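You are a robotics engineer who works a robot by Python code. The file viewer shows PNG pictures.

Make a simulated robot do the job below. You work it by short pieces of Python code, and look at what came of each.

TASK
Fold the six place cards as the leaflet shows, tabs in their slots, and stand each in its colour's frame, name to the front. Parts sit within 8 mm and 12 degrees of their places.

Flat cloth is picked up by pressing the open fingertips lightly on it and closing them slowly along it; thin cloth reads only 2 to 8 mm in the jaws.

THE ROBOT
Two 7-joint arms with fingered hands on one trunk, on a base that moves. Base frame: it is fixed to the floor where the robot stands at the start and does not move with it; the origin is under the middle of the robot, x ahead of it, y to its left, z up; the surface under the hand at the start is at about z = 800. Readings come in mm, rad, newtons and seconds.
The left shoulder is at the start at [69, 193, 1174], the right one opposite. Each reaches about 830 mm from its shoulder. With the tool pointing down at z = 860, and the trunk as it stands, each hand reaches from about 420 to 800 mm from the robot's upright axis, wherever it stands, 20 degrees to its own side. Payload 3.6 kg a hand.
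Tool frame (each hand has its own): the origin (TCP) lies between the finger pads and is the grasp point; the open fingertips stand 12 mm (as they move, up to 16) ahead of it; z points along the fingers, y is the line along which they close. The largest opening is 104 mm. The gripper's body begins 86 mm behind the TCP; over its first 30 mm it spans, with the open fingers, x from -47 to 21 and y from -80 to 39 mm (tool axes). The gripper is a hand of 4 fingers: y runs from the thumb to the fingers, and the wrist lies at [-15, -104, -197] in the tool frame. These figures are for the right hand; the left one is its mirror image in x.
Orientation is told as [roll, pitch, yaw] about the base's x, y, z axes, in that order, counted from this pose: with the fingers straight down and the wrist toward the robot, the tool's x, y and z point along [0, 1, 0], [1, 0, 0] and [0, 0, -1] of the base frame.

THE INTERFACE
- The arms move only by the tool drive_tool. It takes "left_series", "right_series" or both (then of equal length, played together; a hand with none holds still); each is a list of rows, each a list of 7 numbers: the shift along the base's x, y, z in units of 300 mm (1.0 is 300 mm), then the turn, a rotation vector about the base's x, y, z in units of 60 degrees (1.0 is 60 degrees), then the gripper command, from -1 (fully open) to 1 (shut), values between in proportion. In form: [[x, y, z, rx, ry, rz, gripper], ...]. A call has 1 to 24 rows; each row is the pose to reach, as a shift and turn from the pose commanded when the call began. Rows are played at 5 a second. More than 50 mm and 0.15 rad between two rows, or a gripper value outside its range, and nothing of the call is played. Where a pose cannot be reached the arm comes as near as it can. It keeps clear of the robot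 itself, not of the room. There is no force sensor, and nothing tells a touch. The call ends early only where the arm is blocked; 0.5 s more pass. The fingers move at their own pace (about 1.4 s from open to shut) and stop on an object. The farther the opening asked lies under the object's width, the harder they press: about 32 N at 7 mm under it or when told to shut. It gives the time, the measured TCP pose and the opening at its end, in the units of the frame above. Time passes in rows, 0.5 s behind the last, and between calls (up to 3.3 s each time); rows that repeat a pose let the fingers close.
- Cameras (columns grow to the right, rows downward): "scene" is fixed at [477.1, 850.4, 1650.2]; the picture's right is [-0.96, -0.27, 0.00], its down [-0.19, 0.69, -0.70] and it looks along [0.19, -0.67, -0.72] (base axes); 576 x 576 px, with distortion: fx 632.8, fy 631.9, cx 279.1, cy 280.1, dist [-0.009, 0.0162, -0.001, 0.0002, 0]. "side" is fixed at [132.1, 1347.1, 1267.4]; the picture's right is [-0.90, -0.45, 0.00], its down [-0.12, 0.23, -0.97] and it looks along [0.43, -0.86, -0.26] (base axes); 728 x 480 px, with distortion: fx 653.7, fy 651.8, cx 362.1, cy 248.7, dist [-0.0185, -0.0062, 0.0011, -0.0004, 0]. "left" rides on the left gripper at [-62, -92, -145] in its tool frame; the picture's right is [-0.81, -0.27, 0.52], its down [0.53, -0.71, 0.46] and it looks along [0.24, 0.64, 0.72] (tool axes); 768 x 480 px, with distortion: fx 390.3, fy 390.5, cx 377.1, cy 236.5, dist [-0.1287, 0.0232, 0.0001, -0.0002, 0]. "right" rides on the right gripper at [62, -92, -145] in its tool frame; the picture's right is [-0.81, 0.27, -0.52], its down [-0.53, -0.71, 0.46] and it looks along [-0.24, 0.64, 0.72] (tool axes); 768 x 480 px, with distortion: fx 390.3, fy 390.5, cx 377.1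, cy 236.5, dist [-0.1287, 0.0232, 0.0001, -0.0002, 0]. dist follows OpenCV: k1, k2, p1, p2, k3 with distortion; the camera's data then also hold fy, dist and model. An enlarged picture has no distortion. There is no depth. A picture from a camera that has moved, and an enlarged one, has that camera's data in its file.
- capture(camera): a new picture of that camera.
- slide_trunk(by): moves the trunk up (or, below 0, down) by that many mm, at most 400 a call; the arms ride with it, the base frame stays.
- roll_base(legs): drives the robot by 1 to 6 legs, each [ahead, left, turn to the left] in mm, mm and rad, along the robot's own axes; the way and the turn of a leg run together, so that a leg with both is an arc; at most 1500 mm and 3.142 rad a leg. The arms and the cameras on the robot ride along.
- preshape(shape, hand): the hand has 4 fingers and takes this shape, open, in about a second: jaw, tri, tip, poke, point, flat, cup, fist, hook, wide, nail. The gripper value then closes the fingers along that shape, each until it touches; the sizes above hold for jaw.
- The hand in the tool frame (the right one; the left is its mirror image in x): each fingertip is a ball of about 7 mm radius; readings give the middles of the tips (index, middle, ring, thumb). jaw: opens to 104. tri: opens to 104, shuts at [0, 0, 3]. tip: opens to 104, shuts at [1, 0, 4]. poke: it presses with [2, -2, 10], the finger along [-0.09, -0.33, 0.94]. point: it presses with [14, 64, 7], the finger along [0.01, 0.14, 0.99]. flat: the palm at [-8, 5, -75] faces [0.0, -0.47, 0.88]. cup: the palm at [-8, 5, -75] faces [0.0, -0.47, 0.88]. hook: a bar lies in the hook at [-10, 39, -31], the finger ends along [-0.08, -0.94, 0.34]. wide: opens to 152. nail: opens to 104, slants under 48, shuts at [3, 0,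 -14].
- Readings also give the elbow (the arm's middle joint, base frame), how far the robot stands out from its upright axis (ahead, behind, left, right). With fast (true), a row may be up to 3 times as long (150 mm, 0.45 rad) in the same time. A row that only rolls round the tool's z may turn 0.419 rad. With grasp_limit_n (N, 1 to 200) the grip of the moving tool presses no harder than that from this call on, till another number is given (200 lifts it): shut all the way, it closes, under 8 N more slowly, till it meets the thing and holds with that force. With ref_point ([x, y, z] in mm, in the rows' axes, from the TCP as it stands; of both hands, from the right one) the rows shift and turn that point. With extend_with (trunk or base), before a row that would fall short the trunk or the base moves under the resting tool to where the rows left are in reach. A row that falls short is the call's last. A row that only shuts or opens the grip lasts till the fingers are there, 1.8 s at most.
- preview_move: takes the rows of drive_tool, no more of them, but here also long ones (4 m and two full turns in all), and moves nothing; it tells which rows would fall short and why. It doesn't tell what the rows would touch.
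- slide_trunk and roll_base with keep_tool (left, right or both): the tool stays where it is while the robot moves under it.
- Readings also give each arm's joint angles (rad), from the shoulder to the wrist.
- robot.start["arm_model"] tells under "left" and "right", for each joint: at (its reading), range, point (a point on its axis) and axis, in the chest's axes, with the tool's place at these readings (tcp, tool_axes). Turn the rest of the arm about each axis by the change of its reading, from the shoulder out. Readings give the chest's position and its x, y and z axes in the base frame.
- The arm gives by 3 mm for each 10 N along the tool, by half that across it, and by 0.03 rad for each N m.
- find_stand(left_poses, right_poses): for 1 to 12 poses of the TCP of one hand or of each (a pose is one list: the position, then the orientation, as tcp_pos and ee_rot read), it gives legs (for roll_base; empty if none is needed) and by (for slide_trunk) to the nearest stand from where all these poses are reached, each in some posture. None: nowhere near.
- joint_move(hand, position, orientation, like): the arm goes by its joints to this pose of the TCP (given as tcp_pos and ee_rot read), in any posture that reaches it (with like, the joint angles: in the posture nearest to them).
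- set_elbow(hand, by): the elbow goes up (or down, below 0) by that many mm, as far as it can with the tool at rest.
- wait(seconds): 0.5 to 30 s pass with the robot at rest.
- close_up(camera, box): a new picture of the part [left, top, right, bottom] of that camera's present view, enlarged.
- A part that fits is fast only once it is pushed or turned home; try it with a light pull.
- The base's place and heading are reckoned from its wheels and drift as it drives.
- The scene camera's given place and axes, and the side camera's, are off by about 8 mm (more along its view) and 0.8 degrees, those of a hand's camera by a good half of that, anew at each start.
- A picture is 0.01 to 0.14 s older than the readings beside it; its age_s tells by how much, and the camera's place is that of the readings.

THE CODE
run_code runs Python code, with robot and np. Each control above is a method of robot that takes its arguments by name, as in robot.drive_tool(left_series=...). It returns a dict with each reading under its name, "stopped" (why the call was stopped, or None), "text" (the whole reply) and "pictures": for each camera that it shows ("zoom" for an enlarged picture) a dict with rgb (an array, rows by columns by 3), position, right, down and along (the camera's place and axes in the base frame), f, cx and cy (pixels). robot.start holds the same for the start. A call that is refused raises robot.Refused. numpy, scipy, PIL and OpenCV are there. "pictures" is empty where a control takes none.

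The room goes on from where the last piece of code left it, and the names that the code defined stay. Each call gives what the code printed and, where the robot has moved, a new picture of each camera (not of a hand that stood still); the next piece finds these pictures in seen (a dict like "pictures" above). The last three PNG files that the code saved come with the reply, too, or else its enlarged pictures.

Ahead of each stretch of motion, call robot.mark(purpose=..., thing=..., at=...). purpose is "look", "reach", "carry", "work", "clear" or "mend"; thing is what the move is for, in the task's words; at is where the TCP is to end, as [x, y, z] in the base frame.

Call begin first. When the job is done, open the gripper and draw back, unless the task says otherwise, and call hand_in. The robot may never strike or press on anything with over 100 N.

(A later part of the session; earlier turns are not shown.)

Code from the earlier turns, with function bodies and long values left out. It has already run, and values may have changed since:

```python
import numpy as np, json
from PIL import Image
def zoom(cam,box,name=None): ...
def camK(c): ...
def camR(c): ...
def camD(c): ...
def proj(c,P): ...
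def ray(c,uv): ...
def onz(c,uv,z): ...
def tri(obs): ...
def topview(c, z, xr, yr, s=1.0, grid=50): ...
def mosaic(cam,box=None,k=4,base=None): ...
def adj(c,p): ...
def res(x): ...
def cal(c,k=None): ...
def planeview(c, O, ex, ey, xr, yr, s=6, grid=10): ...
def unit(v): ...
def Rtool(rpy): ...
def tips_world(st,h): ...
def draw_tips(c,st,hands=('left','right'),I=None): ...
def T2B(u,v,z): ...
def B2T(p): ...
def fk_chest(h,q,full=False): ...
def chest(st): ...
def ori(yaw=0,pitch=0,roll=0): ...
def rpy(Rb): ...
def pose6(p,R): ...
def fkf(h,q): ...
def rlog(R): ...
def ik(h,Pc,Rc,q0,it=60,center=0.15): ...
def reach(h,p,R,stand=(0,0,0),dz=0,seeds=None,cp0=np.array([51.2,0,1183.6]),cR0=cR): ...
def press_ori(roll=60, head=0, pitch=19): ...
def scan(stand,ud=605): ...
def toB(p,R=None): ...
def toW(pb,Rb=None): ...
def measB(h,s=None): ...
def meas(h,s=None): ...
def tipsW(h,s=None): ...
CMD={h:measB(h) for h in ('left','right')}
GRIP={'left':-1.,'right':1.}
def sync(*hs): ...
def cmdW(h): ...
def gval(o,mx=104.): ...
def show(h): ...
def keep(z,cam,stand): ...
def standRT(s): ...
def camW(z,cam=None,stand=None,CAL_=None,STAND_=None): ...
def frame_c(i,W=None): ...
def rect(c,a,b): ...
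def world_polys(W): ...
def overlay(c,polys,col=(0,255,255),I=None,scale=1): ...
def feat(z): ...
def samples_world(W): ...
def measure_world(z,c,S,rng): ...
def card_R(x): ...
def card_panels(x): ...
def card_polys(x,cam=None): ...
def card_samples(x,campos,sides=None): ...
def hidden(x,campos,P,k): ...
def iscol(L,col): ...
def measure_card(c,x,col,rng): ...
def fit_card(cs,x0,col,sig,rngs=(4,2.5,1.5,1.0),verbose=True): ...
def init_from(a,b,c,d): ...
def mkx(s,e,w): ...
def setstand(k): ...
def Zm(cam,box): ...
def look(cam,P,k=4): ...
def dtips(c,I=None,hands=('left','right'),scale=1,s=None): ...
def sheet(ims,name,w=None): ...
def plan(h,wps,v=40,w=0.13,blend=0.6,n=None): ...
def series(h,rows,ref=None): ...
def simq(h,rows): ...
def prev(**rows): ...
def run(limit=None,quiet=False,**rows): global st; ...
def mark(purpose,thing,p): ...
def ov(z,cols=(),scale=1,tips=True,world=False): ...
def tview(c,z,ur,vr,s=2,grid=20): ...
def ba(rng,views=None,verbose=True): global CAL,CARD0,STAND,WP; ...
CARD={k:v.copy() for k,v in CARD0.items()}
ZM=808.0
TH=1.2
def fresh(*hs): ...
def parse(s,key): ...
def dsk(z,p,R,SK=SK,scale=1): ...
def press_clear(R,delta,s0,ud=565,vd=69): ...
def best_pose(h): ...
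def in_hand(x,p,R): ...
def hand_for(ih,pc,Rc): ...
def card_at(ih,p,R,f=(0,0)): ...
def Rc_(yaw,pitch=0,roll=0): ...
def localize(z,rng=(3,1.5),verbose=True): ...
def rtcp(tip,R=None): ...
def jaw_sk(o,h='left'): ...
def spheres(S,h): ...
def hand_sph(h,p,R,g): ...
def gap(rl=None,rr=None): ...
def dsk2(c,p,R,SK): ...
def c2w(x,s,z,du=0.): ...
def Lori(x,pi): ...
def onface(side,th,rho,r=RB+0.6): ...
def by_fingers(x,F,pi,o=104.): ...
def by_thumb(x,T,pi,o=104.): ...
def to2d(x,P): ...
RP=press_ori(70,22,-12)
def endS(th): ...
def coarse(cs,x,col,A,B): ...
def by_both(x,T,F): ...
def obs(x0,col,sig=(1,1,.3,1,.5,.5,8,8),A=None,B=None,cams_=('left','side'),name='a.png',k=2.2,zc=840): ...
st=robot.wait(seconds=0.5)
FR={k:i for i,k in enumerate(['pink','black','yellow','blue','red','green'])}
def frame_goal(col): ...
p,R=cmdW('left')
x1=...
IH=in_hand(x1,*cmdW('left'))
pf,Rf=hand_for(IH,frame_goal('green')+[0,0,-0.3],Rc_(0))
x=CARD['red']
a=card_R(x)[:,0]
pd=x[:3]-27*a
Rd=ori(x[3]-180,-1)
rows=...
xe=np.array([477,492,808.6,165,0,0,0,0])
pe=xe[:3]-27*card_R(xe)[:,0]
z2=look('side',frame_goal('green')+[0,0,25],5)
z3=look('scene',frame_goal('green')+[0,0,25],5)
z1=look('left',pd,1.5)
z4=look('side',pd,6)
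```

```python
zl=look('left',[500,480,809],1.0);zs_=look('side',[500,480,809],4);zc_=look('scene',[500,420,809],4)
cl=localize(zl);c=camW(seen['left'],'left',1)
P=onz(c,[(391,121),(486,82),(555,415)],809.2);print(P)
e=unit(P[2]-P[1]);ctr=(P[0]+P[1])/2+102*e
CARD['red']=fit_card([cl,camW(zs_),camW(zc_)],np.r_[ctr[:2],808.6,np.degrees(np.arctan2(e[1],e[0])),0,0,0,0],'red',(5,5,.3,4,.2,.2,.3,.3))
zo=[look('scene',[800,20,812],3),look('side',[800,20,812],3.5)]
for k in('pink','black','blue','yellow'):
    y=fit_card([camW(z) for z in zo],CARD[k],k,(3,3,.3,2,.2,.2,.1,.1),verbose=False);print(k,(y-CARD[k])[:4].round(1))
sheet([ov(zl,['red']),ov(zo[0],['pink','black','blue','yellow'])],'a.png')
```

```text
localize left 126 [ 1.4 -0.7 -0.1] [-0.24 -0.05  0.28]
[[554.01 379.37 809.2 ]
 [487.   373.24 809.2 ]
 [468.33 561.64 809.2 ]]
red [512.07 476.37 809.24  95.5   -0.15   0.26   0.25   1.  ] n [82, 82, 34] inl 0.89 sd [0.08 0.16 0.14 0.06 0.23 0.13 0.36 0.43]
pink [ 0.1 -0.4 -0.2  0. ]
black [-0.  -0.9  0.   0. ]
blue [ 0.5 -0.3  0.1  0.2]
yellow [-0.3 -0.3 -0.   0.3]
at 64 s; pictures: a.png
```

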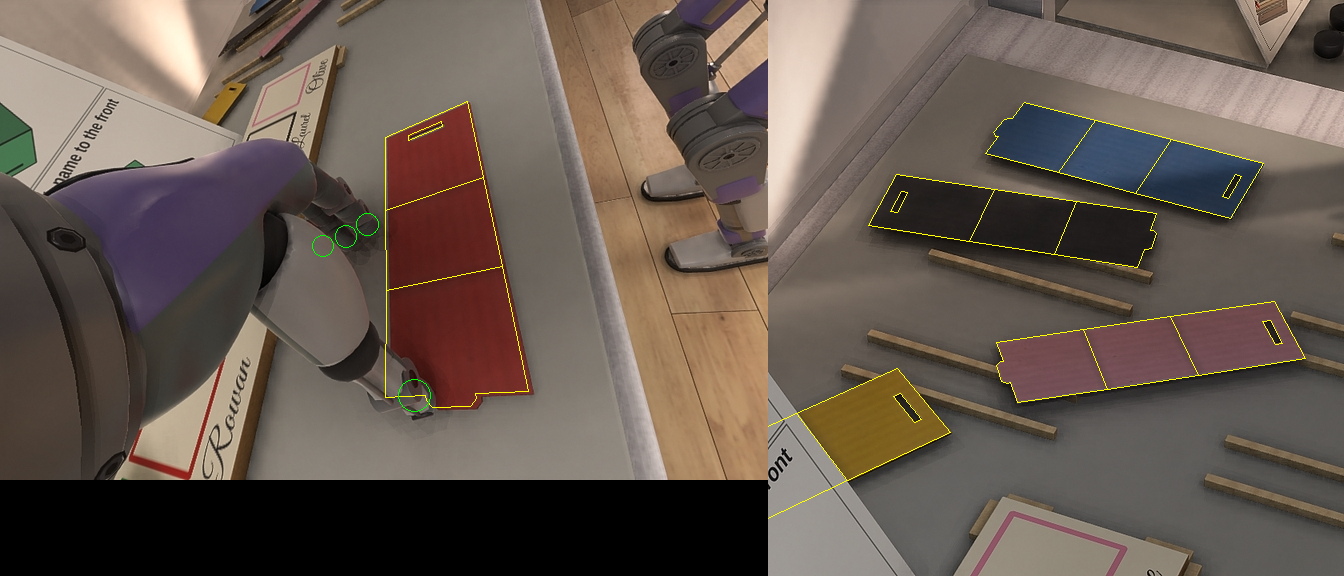

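```python
x=CARD['red'];x[2]=808.6;x[4:]=0;a=card_R(x)[:,0]
pd=x[:3]-20*a;pd[2]=ZM+TH+11.0;Rd=ori(x[3]-180-25,-1)
xe=np.array([470,470,808.6,155,0,0,0,0])
def dragpose(f,dz=0):
    y=x*(1-f)+xe*f;p=y[:3]-20*card_R(y)[:,0];p[2]=pd[2]+dz;return p,ori(y[3]-205,-1)
rows=plan('left',[(pd+[0,0,9],Rd,gval(78),25),(pd+[0,0,3],Rd,None,5),(pd,Rd,None,3)],v=30)
print(simq('left',rows+[(*dragpose(f),0) for f in np.linspace(0,1,8)]))
mark('reach','red place card',pd)
run(left=rows);fresh();show('left');print(st['left_fingertips'],tipsW('left'))
z1=look('left',pd,1.5);z4=look('side',pd,6);sheet([ov(z1,['red']),ov(z4,['red'])],'b.png')
```

```text
sim left: err 0.0 margin (np.float64(0.51), 6) q [ 0.64  1.76 -0.87  1.96  2.31 -0.42 -1.24] elbow [ 222.  590. 1212.]
left tcp [514.6 454.8 824.2] dev [ 0.6 -1.6  4. ] [-0.59 -0.22 -0.17] open 78.6 q [0.977, 1.272, -0.728, 1.56, 1.936, -1.487, -1.822]
left tcp [513.3 454.8 822.1] dev [-0.6 -1.7  1.9] [-0.53 -0.15 -0.25] open 78.6 q [0.977, 1.272, -0.728, 1.56, 1.936, -1.487, -1.822]
[[-5.7, 45.8, 4.0], [10.8, 45.8, 4.0], [26.5, 47.0, 0.0], [0.1, -46.3, 3.1]] [[492.54 413.62 817.6 ]
 [508.07 408.04 817.69]
 [522.41 401.58 821.77]
 [529.1  498.33 819.42]]
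at 66 s; pictures: scene, left, side, b.png
```

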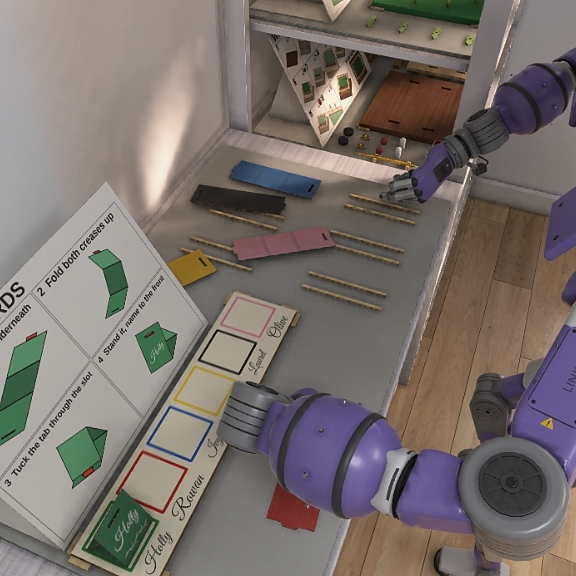

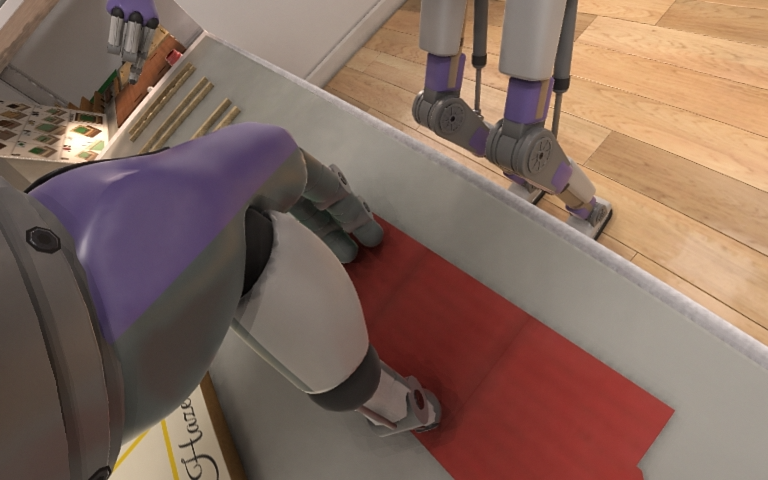

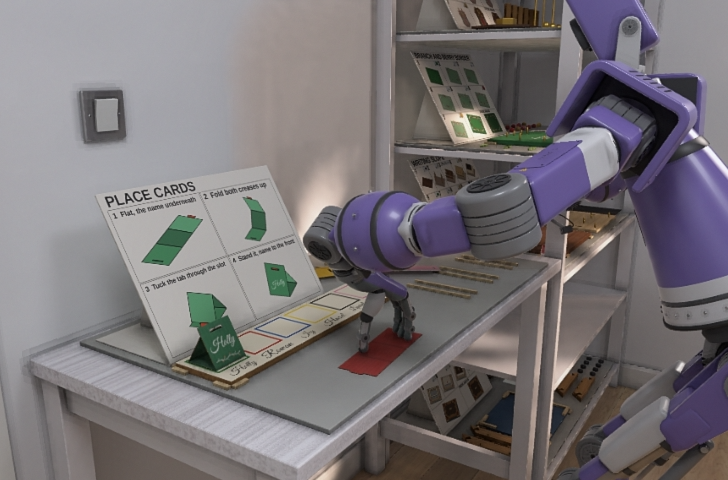

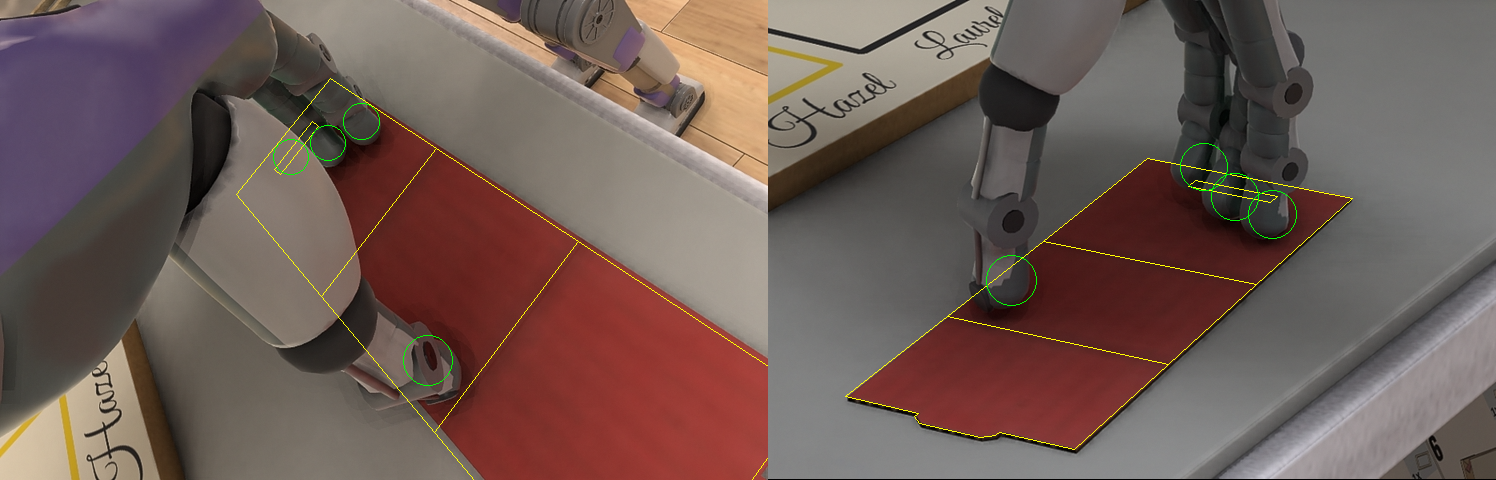

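```python
g=GRIP['left']
mark('carry','red place card (slide its end over the table edge)',dragpose(1)[0])
rows=[(*dragpose(f,0.7),g) for f in(0.04,0.13,0.24,0.35)]
run(left=rows);fresh()
y0=x*0.65+xe*0.35
zl=look('left',y0[:3],1.0);zs_=look('side',y0[:3],4)
y=fit_card([localize(zl),camW(zs_)],y0,'red',(5,5,.3,8,.2,.2,.3,.3),rngs=(8,5,3,1.5));print(y0)
sheet([ov(zl,[y]),ov(zs_,[y])],'a.png')
```

```text
left tcp [504.7 454.8 822.7] dev [-1.5 -1.4  1.8] [-0.31 -0.01 -0.13] open 78.3 q [0.808, 1.438, -0.705, 1.688, 2.075, -1.152, -1.602]
localize left 126 [ 0.8 -1.   0.5] [-0.46 -0.09  0.14]
red [482.71 484.17 808.54 131.92   0.19  -0.04  -0.09   0.  ] n [3, 17] inl 0.5 sd [1.15 1.47 0.31 0.39 0.36 0.21 0.32 0.3 ]
[497.35 474.14 808.6  116.33   0.     0.     0.     0.  ]
at 67 s; pictures: scene, left, side, a.png
```

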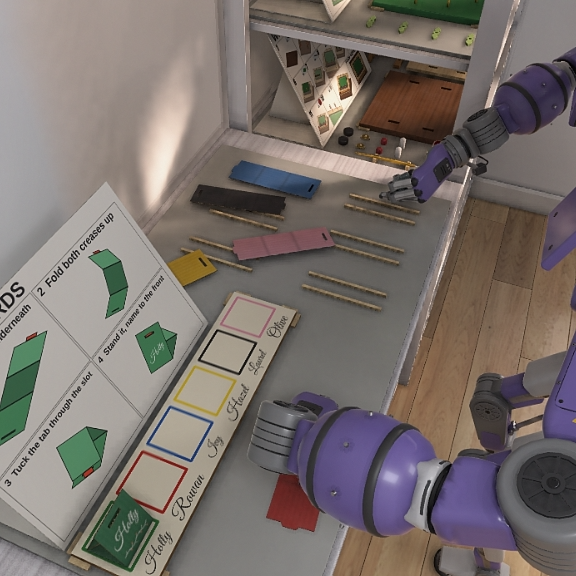

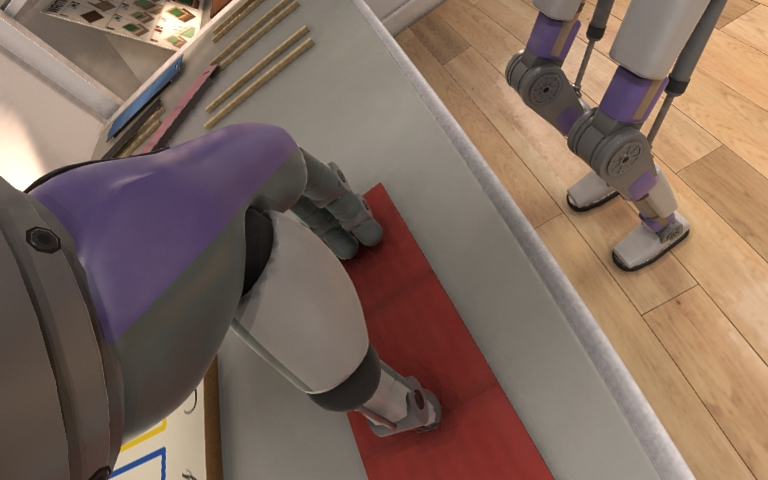

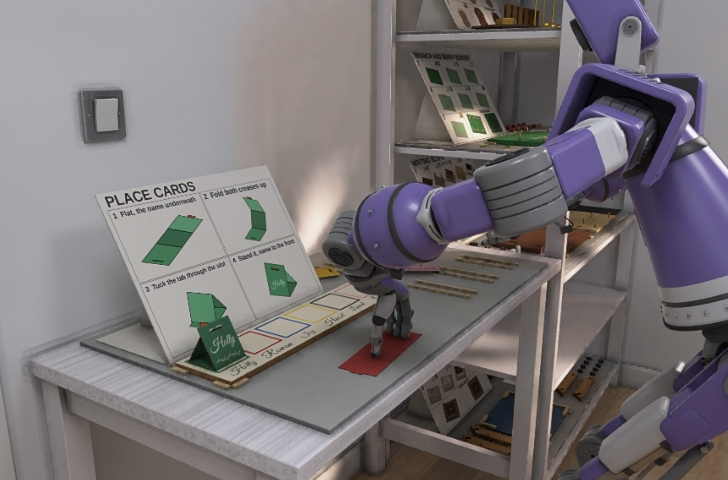

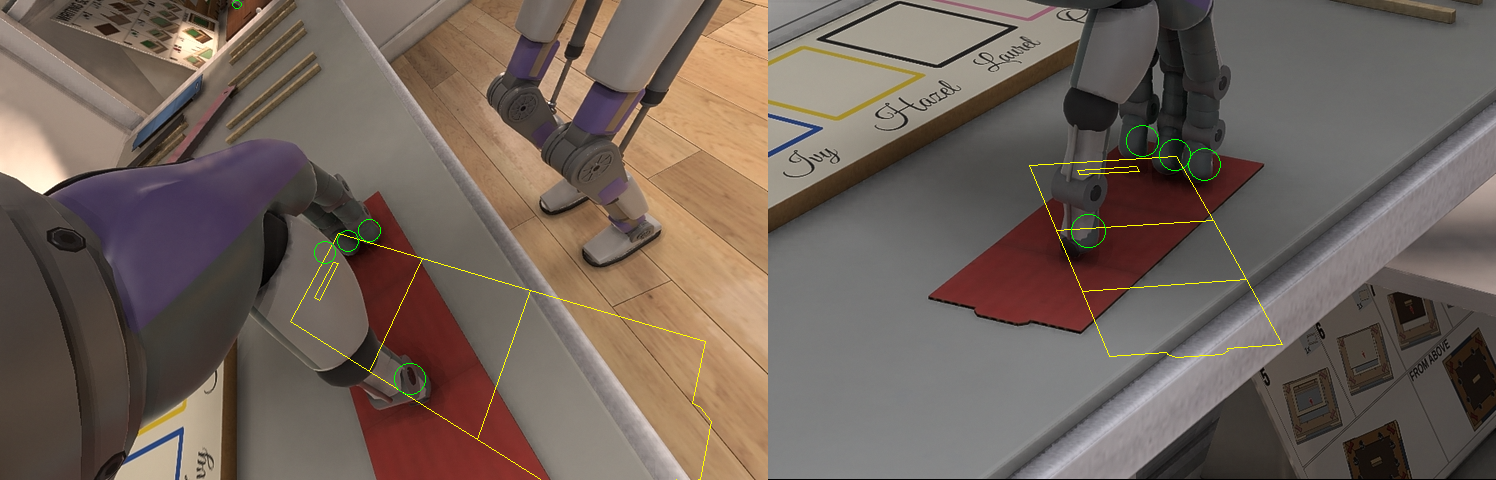

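```python
y=fit_card([localize(zl),camW(zs_)],x,'red',(5,5,.3,8,.2,.2,.3,.3),rngs=(6,4,2,1.0));print(x,tipsW('left'),st['left_fingertips'])
za=look('side',tipsW('left')[3]+[0,-40,0],6);zb=look('left',tipsW('left')[3],5);zc_=look('left',tipsW('left')[0],5)
sheet([za.copy()],'a.png');sheet([zb,zc_],'b.png')
I=Image.fromarray(za['rgb']);u,v=proj(camW(za),tipsW('left')[3])[0];I.crop((int(u-110),int(v-150),int(u+250),int(v+70))).resize((1080,660),Image.LANCZOS).save('a.png')
```

```text
localize left 126 [ 0.8 -1.   0.5] [-0.46 -0.09  0.14]
red [511.2  478.29 809.62  95.87  -0.11   0.32   0.04   0.1 ] n [36, 62] inl 0.98 sd [0.13 0.45 0.15 0.08 0.14 0.13 0.24 0.26]
[512.07 476.37 808.6   95.5    0.     0.     0.     0.  ] [[499.16 407.59 818.92]
 [515.29 406.01 819.3 ]
 [531.38 406.99 822.9 ]
 [503.15 499.78 820.6 ]] [[-5.7, 45.8, 4.0], [10.4, 47.7, 3.6], [26.5, 47.0, 0.0], [0.1, -46.3, 3.1]]
at 67 s; pictures: b.png, a.png
```

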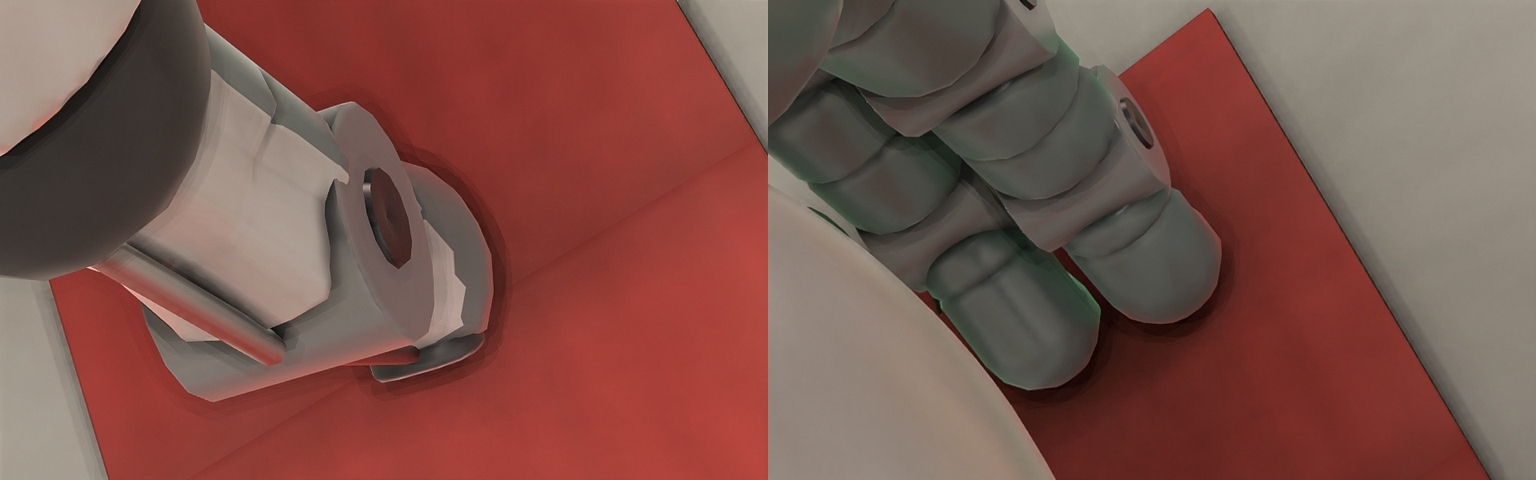

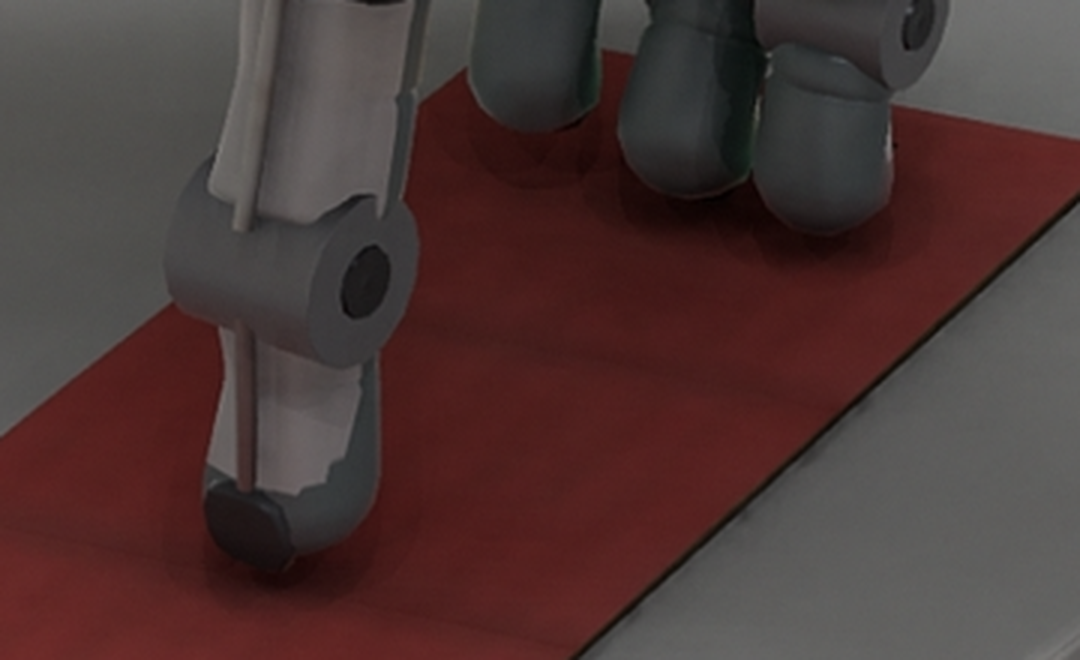

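```python
x=CARD['red'];pc=np.r_[x[:2],822.]
def chain(*wps,**k): return plan('left',list(wps),**k)
for y1,y2 in((-174.5,0),(5.5,-180)):
    r1=chain((pc+[0,0,12],ori((y1-89)/2),None),(pc,ori(y1),None))
    r2=chain((pc+[0,0,12],ori((y1-89)/2),None),(pc,ori(y1),None),([520,380,870],ori(y1*.75+y2*.25),None),([530,270,880],ori(y1*.5+y2*.5),None),([545,160,870],ori(y1*.25+y2*.75),None),([563,69,825],ori(y2),None))
    print(y1,simq('left',r1));print('   ',simq('left',r2))
prev(left=chain((pc+[0,0,12],ori(-130),None),(pc,ori(-174.5),None)))
```

```text
-174.5 sim left: err 0.0 margin (np.float64(0.07), 6) q [ 1.43  1.11 -1.21  1.51  1.61 -1.93 -2.65] elbow [ 347.  548. 1089.]
    sim left: err 0.0 margin (np.float64(0.06), 6) q [ 1.26  0.37 -1.33  2.09  0.22 -1.76  1.38] elbow [426. 366. 966.]
5.5 sim left: err 0.0 margin (np.float64(0.22), 2) q [-0.3   2.34 -0.45  2.21  2.62  0.64 -0.32] elbow [ 375.  512. 1305.]
    sim left: err 171.3 margin (np.float64(0.0), 1) q [-1.15  2.57  1.3   1.38  2.09 -1.5  -2.04] elbow [ 485.  427. 1151.]
sim left: err 0.0 margin (np.float64(0.07), 6) q [ 1.43  1.11 -1.21  1.51  1.61 -1.93 -2.65] elbow [ 347.  548. 1089.]
14 rows: every row is in reach | left fingertips at the last pose, as now bent (base frame): [[515.0, 426.0, 817.0], [513.0, 410.0, 817.0], [514.0, 393.0, 821.0], [608.0, 419.0, 818.0]]
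at 67 s; pictures: scene, side
```

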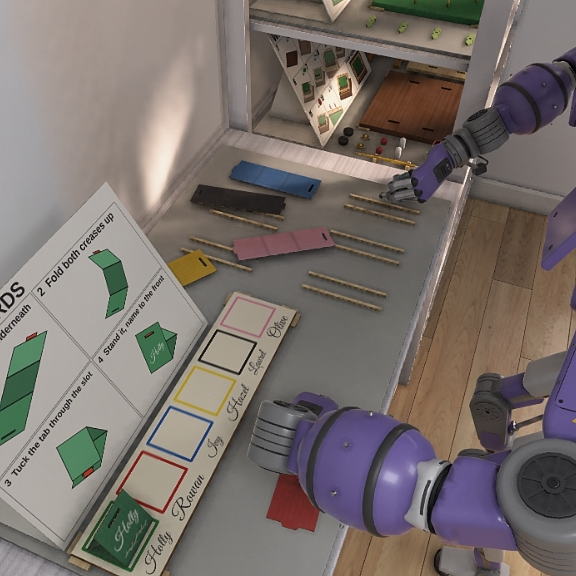

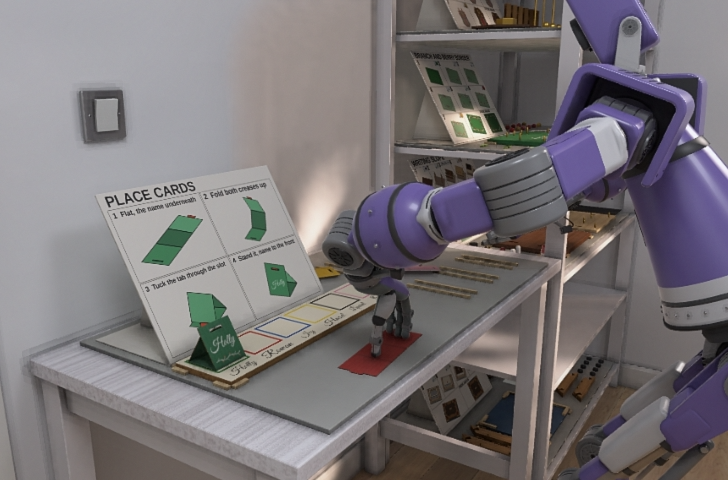

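```python
pc=np.r_[x[:2]-3*card_R(x)[:2,0],819.5];Rp=ori(-174.4,-0.3)
p,R=cmdW('left')
rows=plan('left',[(p+[1,3,10],ori(-97,-1),None,8),(pc+[0,0,14],ori(-165),gval(76)),(pc+[0,0,8],Rp,None,8),(pc+[0,0,2],Rp,None,5),(pc,Rp,None,3)],v=30)
mark('mend','red place card (pinch its edges instead of sliding it)',pc)
run(left=rows);fresh();show('left');print(st['left_fingertips'],tipsW('left'))
z1=look('left',pc,1.3);z4=look('side',pc,6)
y=fit_card([camW(z4),camW(look('scene',pc,4))],x,'red',(5,5,.1,8,.1,.1,.1,.1),rngs=(6,4,2,1.0))
sheet([ov(z1,[y]),ov(z4,[y])],'b.png')
```

```text
left tcp [511.  473.7 821.1] dev [-1.3  0.3  1.6] [-0.42  0.15 -0.07] open 76.2 q [1.415, 1.114, -1.19, 1.522, 1.613, -1.929, -2.641]
left tcp [512.2 474.  823.2] dev [-0.2  0.6  3.7] [-0.36  0.3  -0.05] open 76.2 q [1.415, 1.114, -1.19, 1.522, 1.613, -1.929, -2.641]
[[-5.7, 45.1, 3.8], [10.4, 45.0, 3.9], [27.2, 45.4, 0.0], [-0.6, -46.0, 2.5]] [[466.76 475.27 819.4 ]
 [468.42 459.26 819.4 ]
 [469.64 442.52 823.39]
 [557.93 479.02 820.68]]
red [512.05 476.23 808.71  95.68   0.05  -0.01   0.01  -0.05] n [61, 44] inl 0.99 sd [0.06 0.11 0.09 0.06 0.07 0.07 0.09 0.12]
at 71 s; pictures: scene, left, side, b.png
```

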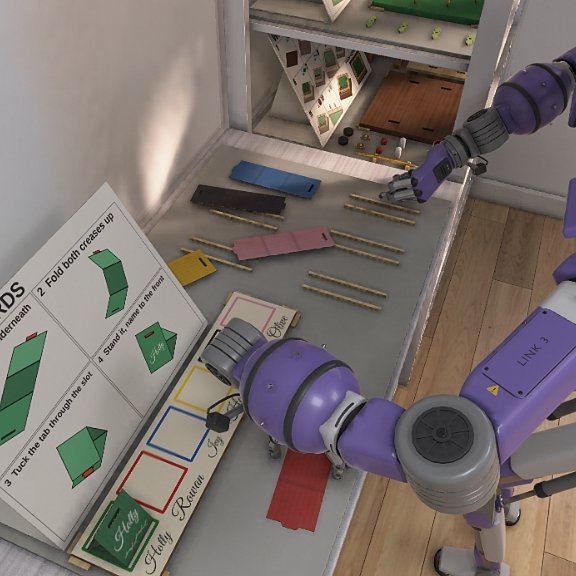

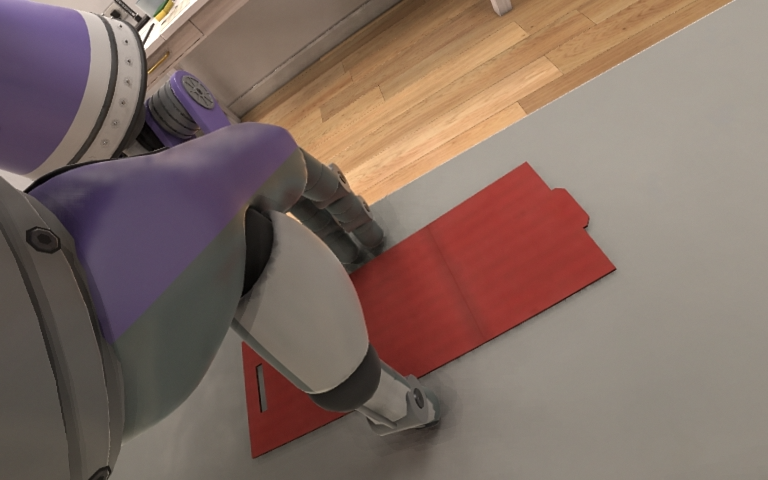

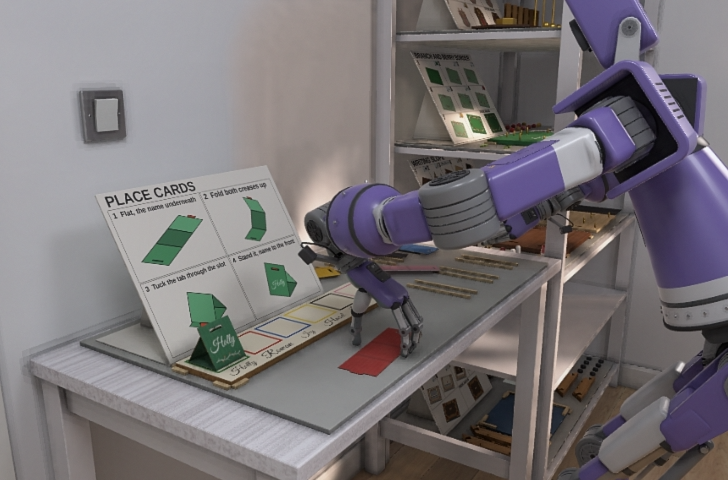

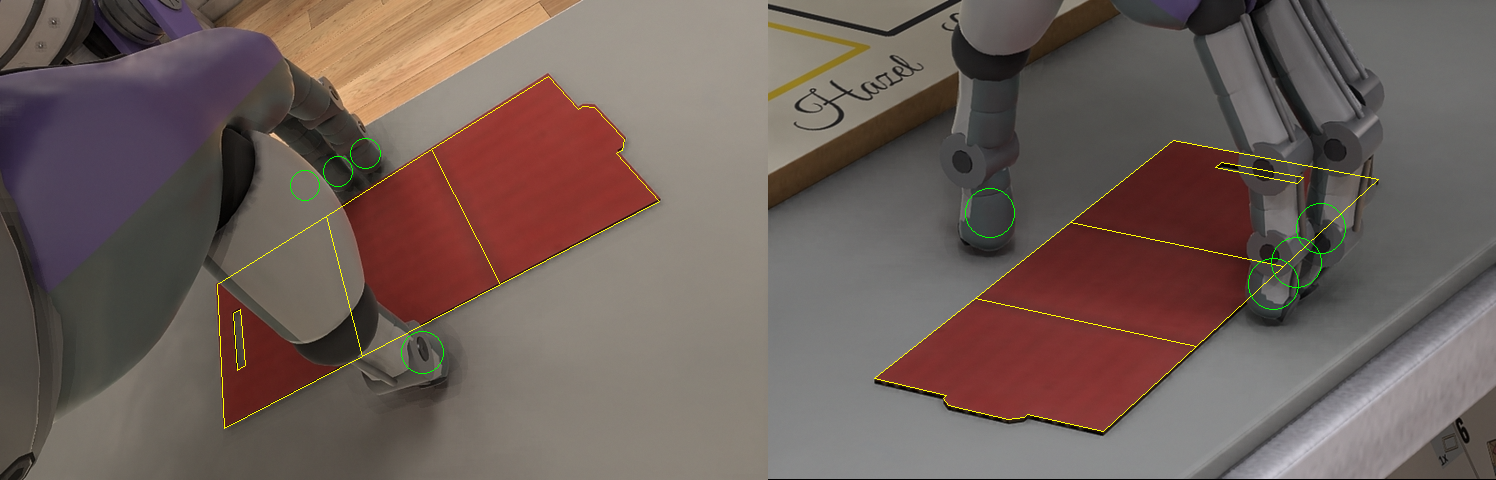

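```python
mark('reach','red place card',pc)
run(left=[(pc,Rp,gval(36))],limit=5);print(st['time_s'],st['left_fingertips'])
z4=look('side',pc,6)
st=robot.wait(seconds=1.0);print(st['time_s'],st['left_opening'],st['left_fingertips']);fresh();show('left')
z1=look('left',pc,2);z5=look('side',pc,6)
sheet([ov(z1,[y],tips=False),ov(z5,[y],tips=False)],'b.png')
```

```text
left tcp [510.6 473.  821.2] dev [-1.7 -0.4  1.7] [-0.43  0.26 -0.07] open 50.4 q [1.415, 1.114, -1.19, 1.522, 1.614, -1.93, -2.641]
71.8 [[-6.0, 29.8, 3.5], [12.1, 31.8, 4.4], [26.9, 28.4, 0.3], [-0.7, -34.2, 3.1]]
72.8 49.9 [[-5.3, 30.9, 4.1], [10.3, 33.6, 4.0], [26.6, 28.1, 0.5], [0.1, -32.8, 3.1]]
left tcp [512.  473.9 823.5] dev [-0.3  0.5  4. ] [-0.32  0.44  0.02] open 49.9 q [1.417, 1.112, -1.19, 1.52, 1.614, -1.932, -2.639]
at 73 s; pictures: scene, left, side, b.png
```

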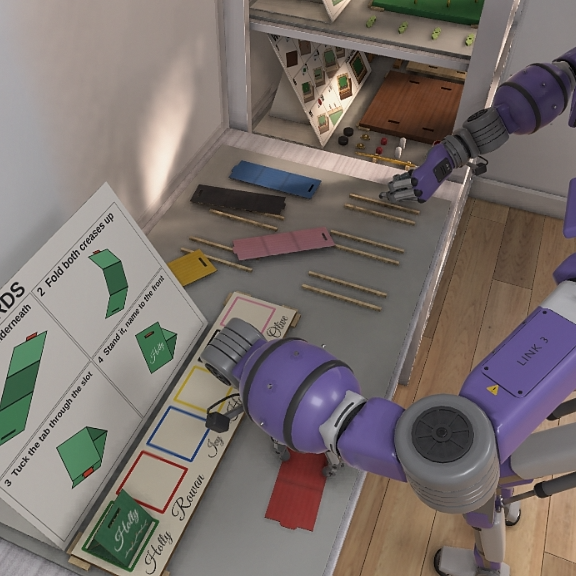

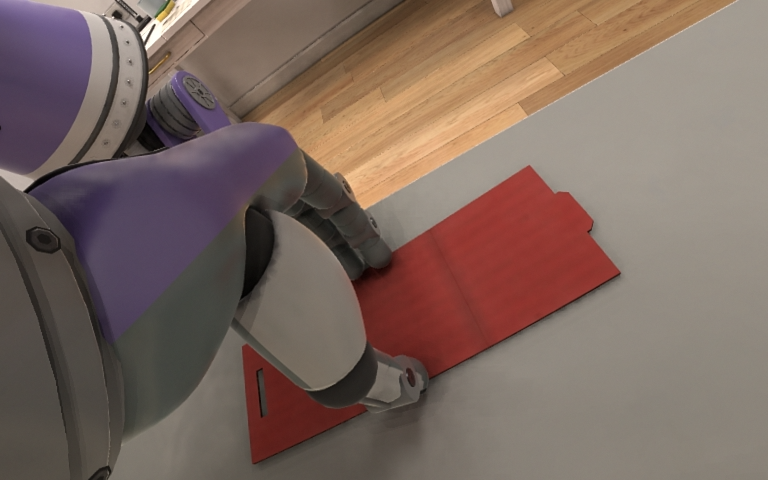

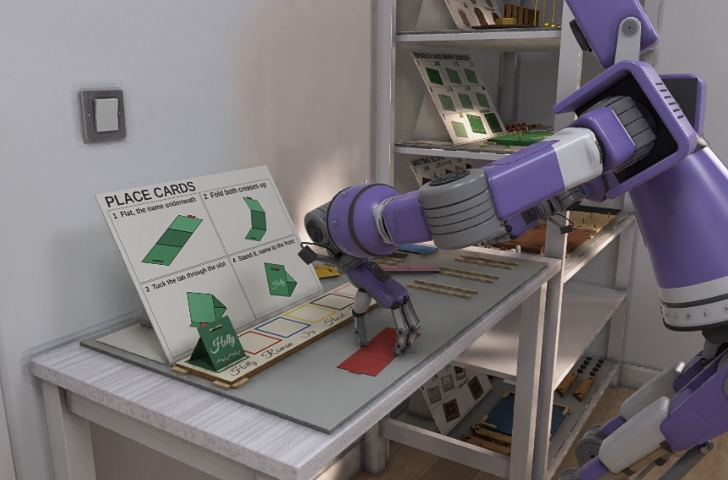

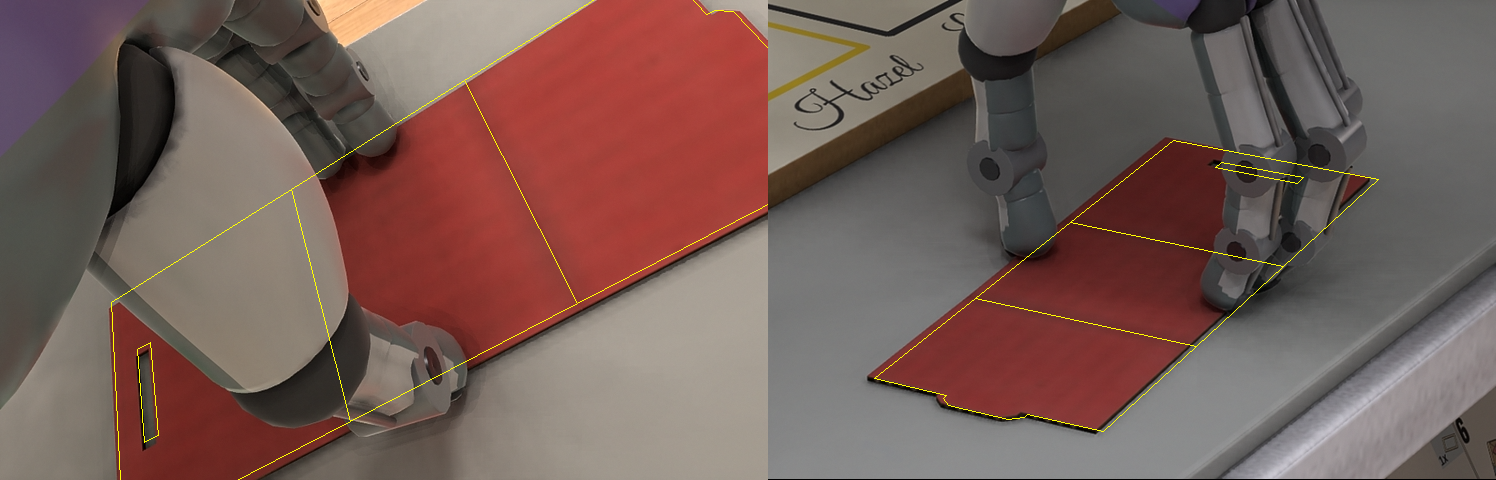

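```python
mark('carry','red place card',[563,69,823])
g=GRIP['left']
run(left=[(pc+[0,0,dz],Rp,g) for dz in(2,5,9,14,18)]);fresh();print(st['left_fingertips'])
z1=look('left',pc,1.3);z4=look('side',pc,5);z5=look('scene',pc,4)
y=fit_card([camW(z4),camW(z5)],y+[2,0,15,0,0,0,0,0],'red',(5,5,15,4,5,5,.3,.3),rngs=(8,5,3,1.0))
sheet([ov(z1,[y],tips=False),ov(z4,[y],tips=False)],'b.png')
```

```text
left tcp [513.9 473.3 835.1] dev [ 1.5 -0.1 -2.4] [-0.22 -0.07 -0.02] open 49.1 q [1.435, 1.126, -1.173, 1.541, 1.628, -1.96, -2.625]
[[-5.3, 30.9, 4.1], [10.3, 33.6, 4.0], [26.6, 28.1, 0.5], [0.1, -32.8, 3.1]]
red [516.1  477.52 823.79  95.56  -0.01  -1.13   0.14  -0.07] n [56, 36] inl 0.97 sd [0.08 0.13 0.14 0.07 0.16 0.12 0.28 0.22]
at 74 s; pictures: scene, left, side, b.png
```

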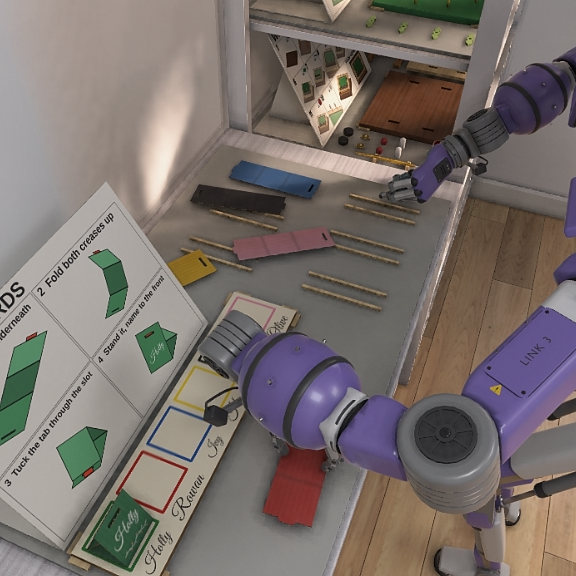

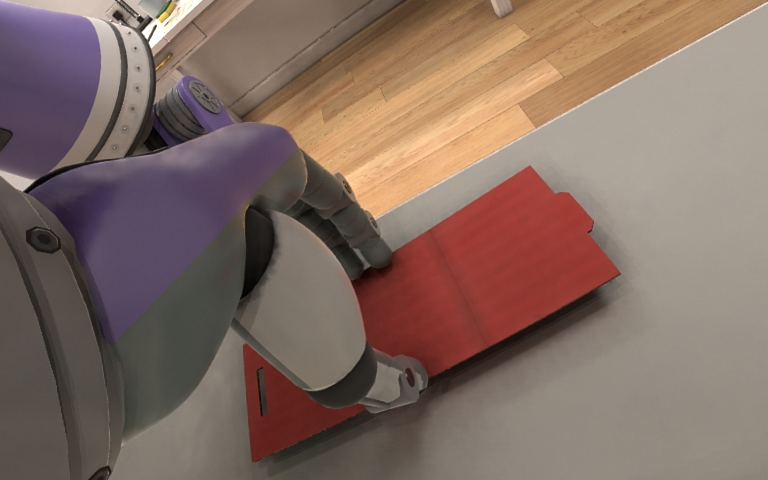

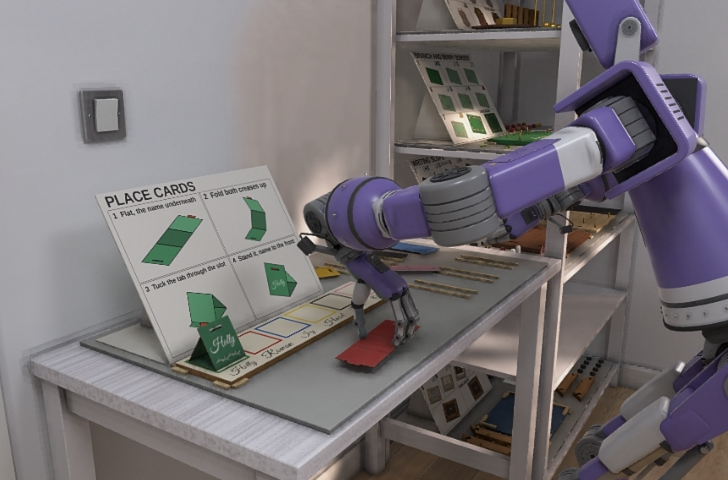

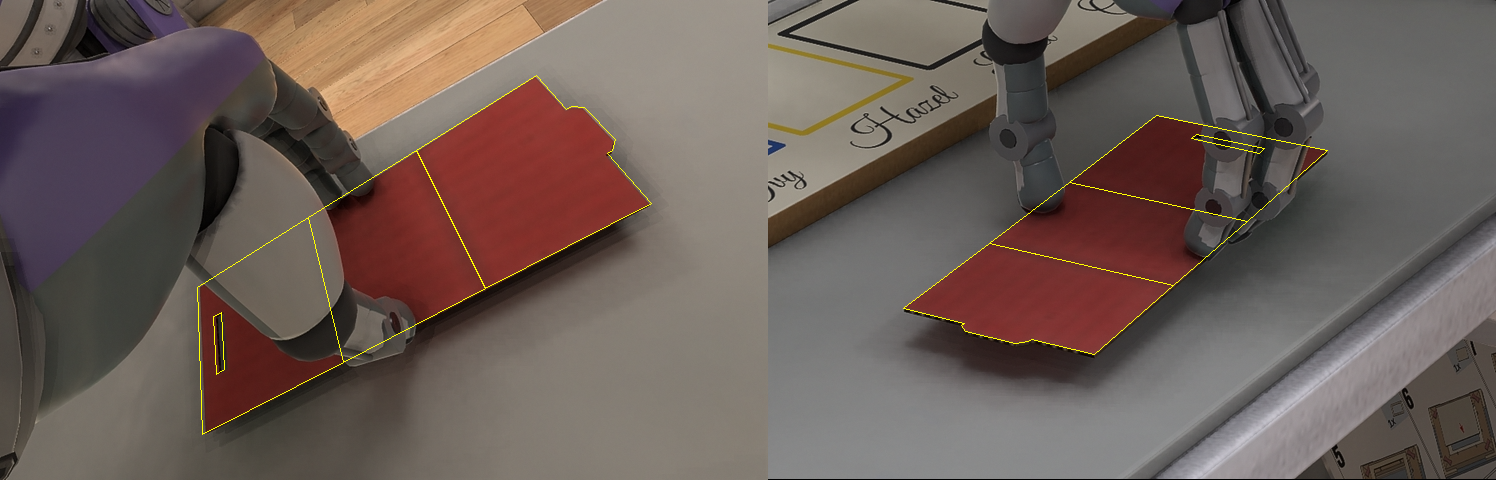

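```python
IH=in_hand(y,*cmdW('left'))
UD,VD=563.,68.
pl,Rl=hand_for(IH,[UD,VD,815.6],Rc_(-90));print(pl,np.degrees(rpy(Rl)))
p,R=cmdW('left')
rows=plan('left',[([520,430,862],ori(-150),None),([545,270,875],ori(-85),None),([560,125,865],ori(-15),None),(pl+[0,0,22],Rl,None,30),(pl+[0,0,9],Rl,None,10)],v=35,w=0.125)
print(gap(rows));prev(left=rows)
mark('carry','red place card',pl)
run(left=rows);fresh();show('left')
def flatfit(col,x0,sig=(4,4,4,3,3,3,.3,.3),name='a.png',rngs=(5,3,2,1),extra=()):
    zs=[look('side',x0[:3],4.5),look('scene',x0[:3],3.5)];cs=[camW(z) for z in zs]
    for h in extra:
        z=look(h,x0[:3],1.0);cs.append(localize(z))
    xx=fit_card(cs,x0,col,sig,rngs=rngs)
    sheet([dtips(c,overlay(c,card_polys(xx,c),(255,255,0))) for c in cs],name,1500);return xx
y=flatfit('red',card_at(IH,*cmdW('left')))
```

```text
[566.85  71.75 829.39] [ 0.01 -0.83  0.04]
[478, 465, 450, 436, 420, 402, 385, 369, 353, 338, 323, 306, 291, 277, 264, 251, 237, 224, 212, 201, 190, 180, 165, 135, 99, 73, 66, 65]
sim left: err 0.0 margin (np.float64(0.06), 6) q [ 1.38  0.4  -1.41  2.12  0.3  -1.76  1.48] elbow [447. 373. 991.]
28 rows: every row is in reach | left fingertips at the last pose, as now bent (base frame): [[603.0, 2.0, 834.0], [607.0, 18.0, 834.0], [603.0, 35.0, 838.0], [540.0, 15.0, 834.0]]
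left tcp [567.4  71.2 837.3] dev [ 0.5 -0.6 -1.1] [ 0.27 -0.08  0.08] open 49.3 q [1.22, 0.356, -1.255, 2.117, 0.185, -1.799, 1.311]
left tcp [568.1  71.3 838. ] dev [ 1.2 -0.4 -0.4] [ 0.12 -0.24 -0.01] open 49.3 q [1.22, 0.356, -1.255, 2.117, 0.185, -1.799, 1.311]
red [568.48  69.03 823.93 -90.15   1.83   0.76   0.03   0.01] n [34, 51] inl 0.99 sd [0.21 0.28 0.6  0.16 0.49 0.28 0.3  0.3 ]
at 81 s; pictures: scene, left, side, a.png
```

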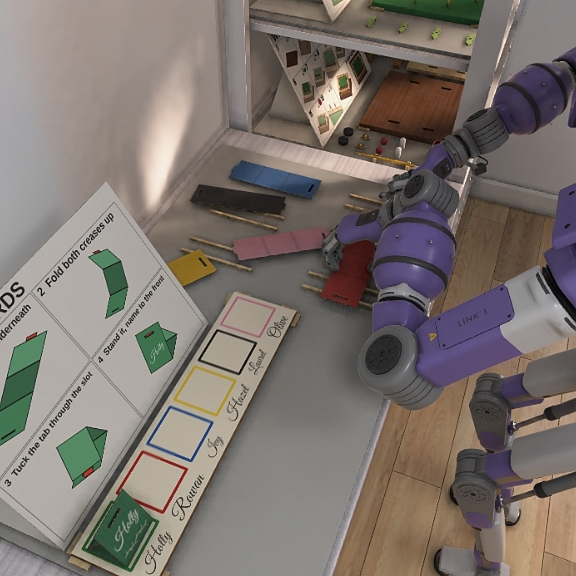

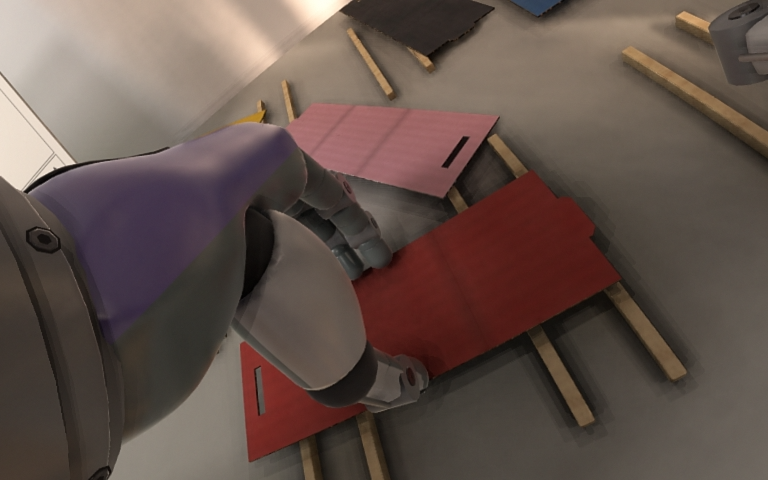

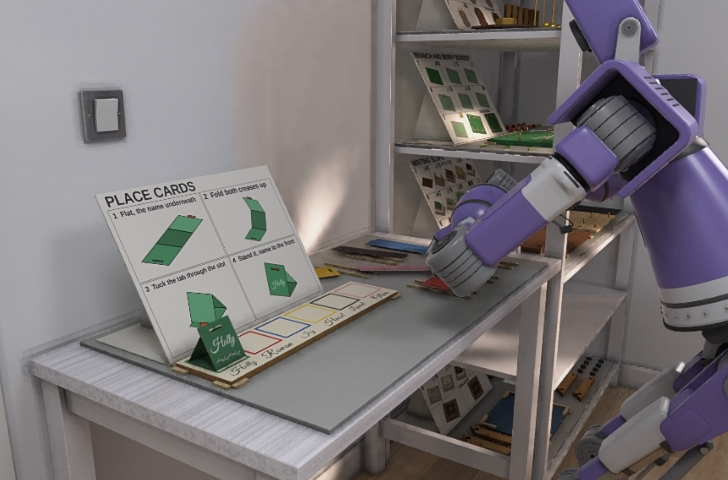

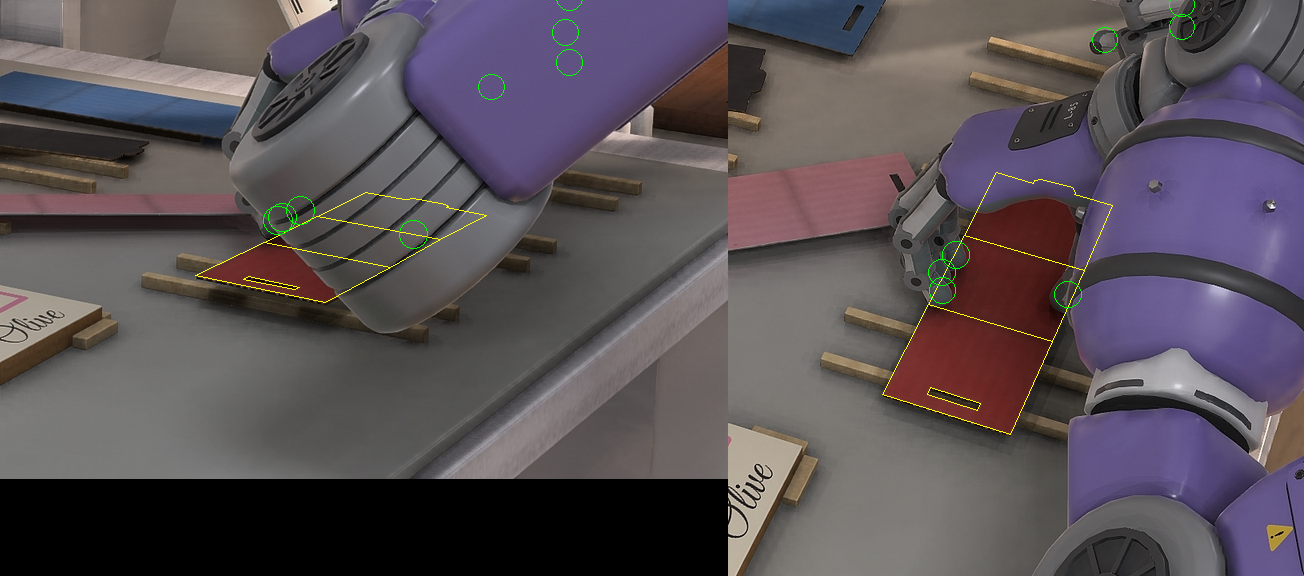

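```python
p,R=cmdW('left');CMD['left']=toB(p+[2,-0.7,0],R)
p,R=cmdW('left');pl=p+[-2,-0.7,-8.2]
mark('carry','red place card',pl)
run(left=plan('left',[(pl,None,None,4)]))
mark('clear','red place card',pl+[0,0,60])
run(left=[(pl,R,gval(74))])
def stage(x0,yaw_mid,fromW=True):
    """left hand up and round to the scoop's start, right finger to just above the middle panel"""
    p,R=cmdW('left')
    rl=plan('left',[(p+[0,0,30],None,None,22),([x0[0]+5,x0[1]-15,915],ori(yaw_mid,-8),gval(90)),(*by_fingers(x0,(100,75),-27)[:2],-1)],v=35,w=0.13)
    tp=np.array([x0[0]-34+8.5,x0[1]+2,816.2])
    rr=plan('right',[(rtcp(tp+[-12,-100,48]),press_ori(63,14,-8),None,22),(rtcp(tp+[-8,-12,32]),RP,None),(rtcp(tp+[0,0,14]),RP,None,12)],v=30)
    rr=[(*cmdW('right'),1.)]*max(3,len(rl)-len(rr))+rr
    return rl,rr
RP=press_ori(68,22,-12)
x0=np.array([566.5,68.3,815.6,-90,0,0,0,0])
rl,rr=stage(x0,-45);print(gap(rl,rr));prev(left=rl,right=rr)
```

```text
left tcp [565.2  71.1 828.9] dev [-1.7  0.8 -1.3] [ 0.27 -0.08 -0.03] open 49.3 q [1.206, 0.358, -1.265, 2.112, 0.168, -1.785, 1.316]
left tcp [565.4  71.4 829.1] dev [-1.5  1.  -1.1] [ 0.27 -0.08 -0.03] open 73.4 q [1.206, 0.358, -1.265, 2.112, 0.168, -1.785, 1.316]
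[63, 73, 86, 100, 108, 99, 85, 74, 67, 63, 53, 40, 41, 51, 61, 63]
sim left: err 0.0 margin (np.float64(0.17), 6) q [ 1.81  0.17 -1.4   1.65  1.36 -1.55 -0.12] elbow [ 516.  303. 1102.]
sim right: err 0.0 margin (np.float64(0.06), 4) q [ 0.58  0.82 -0.99  2.29 -0.14 -0.47 -0.71] elbow [ 250. -316.  945.]
16 rows: every row is in reach | left fingertips at the last pose, as now bent (base frame): [[551.0, -77.0, 890.0], [568.0, -78.0, 890.0], [584.0, -82.0, 893.0], [566.0, 1.0, 931.0]] | right fingertips at the last pose, as now bent (base frame): [[547.0, 10.0, 831.0], [505.0, 6.0, 860.0], [503.0, 4.0, 878.0], [505.0, 5.0, 843.0]]
at 83 s; pictures: scene, left, side
```

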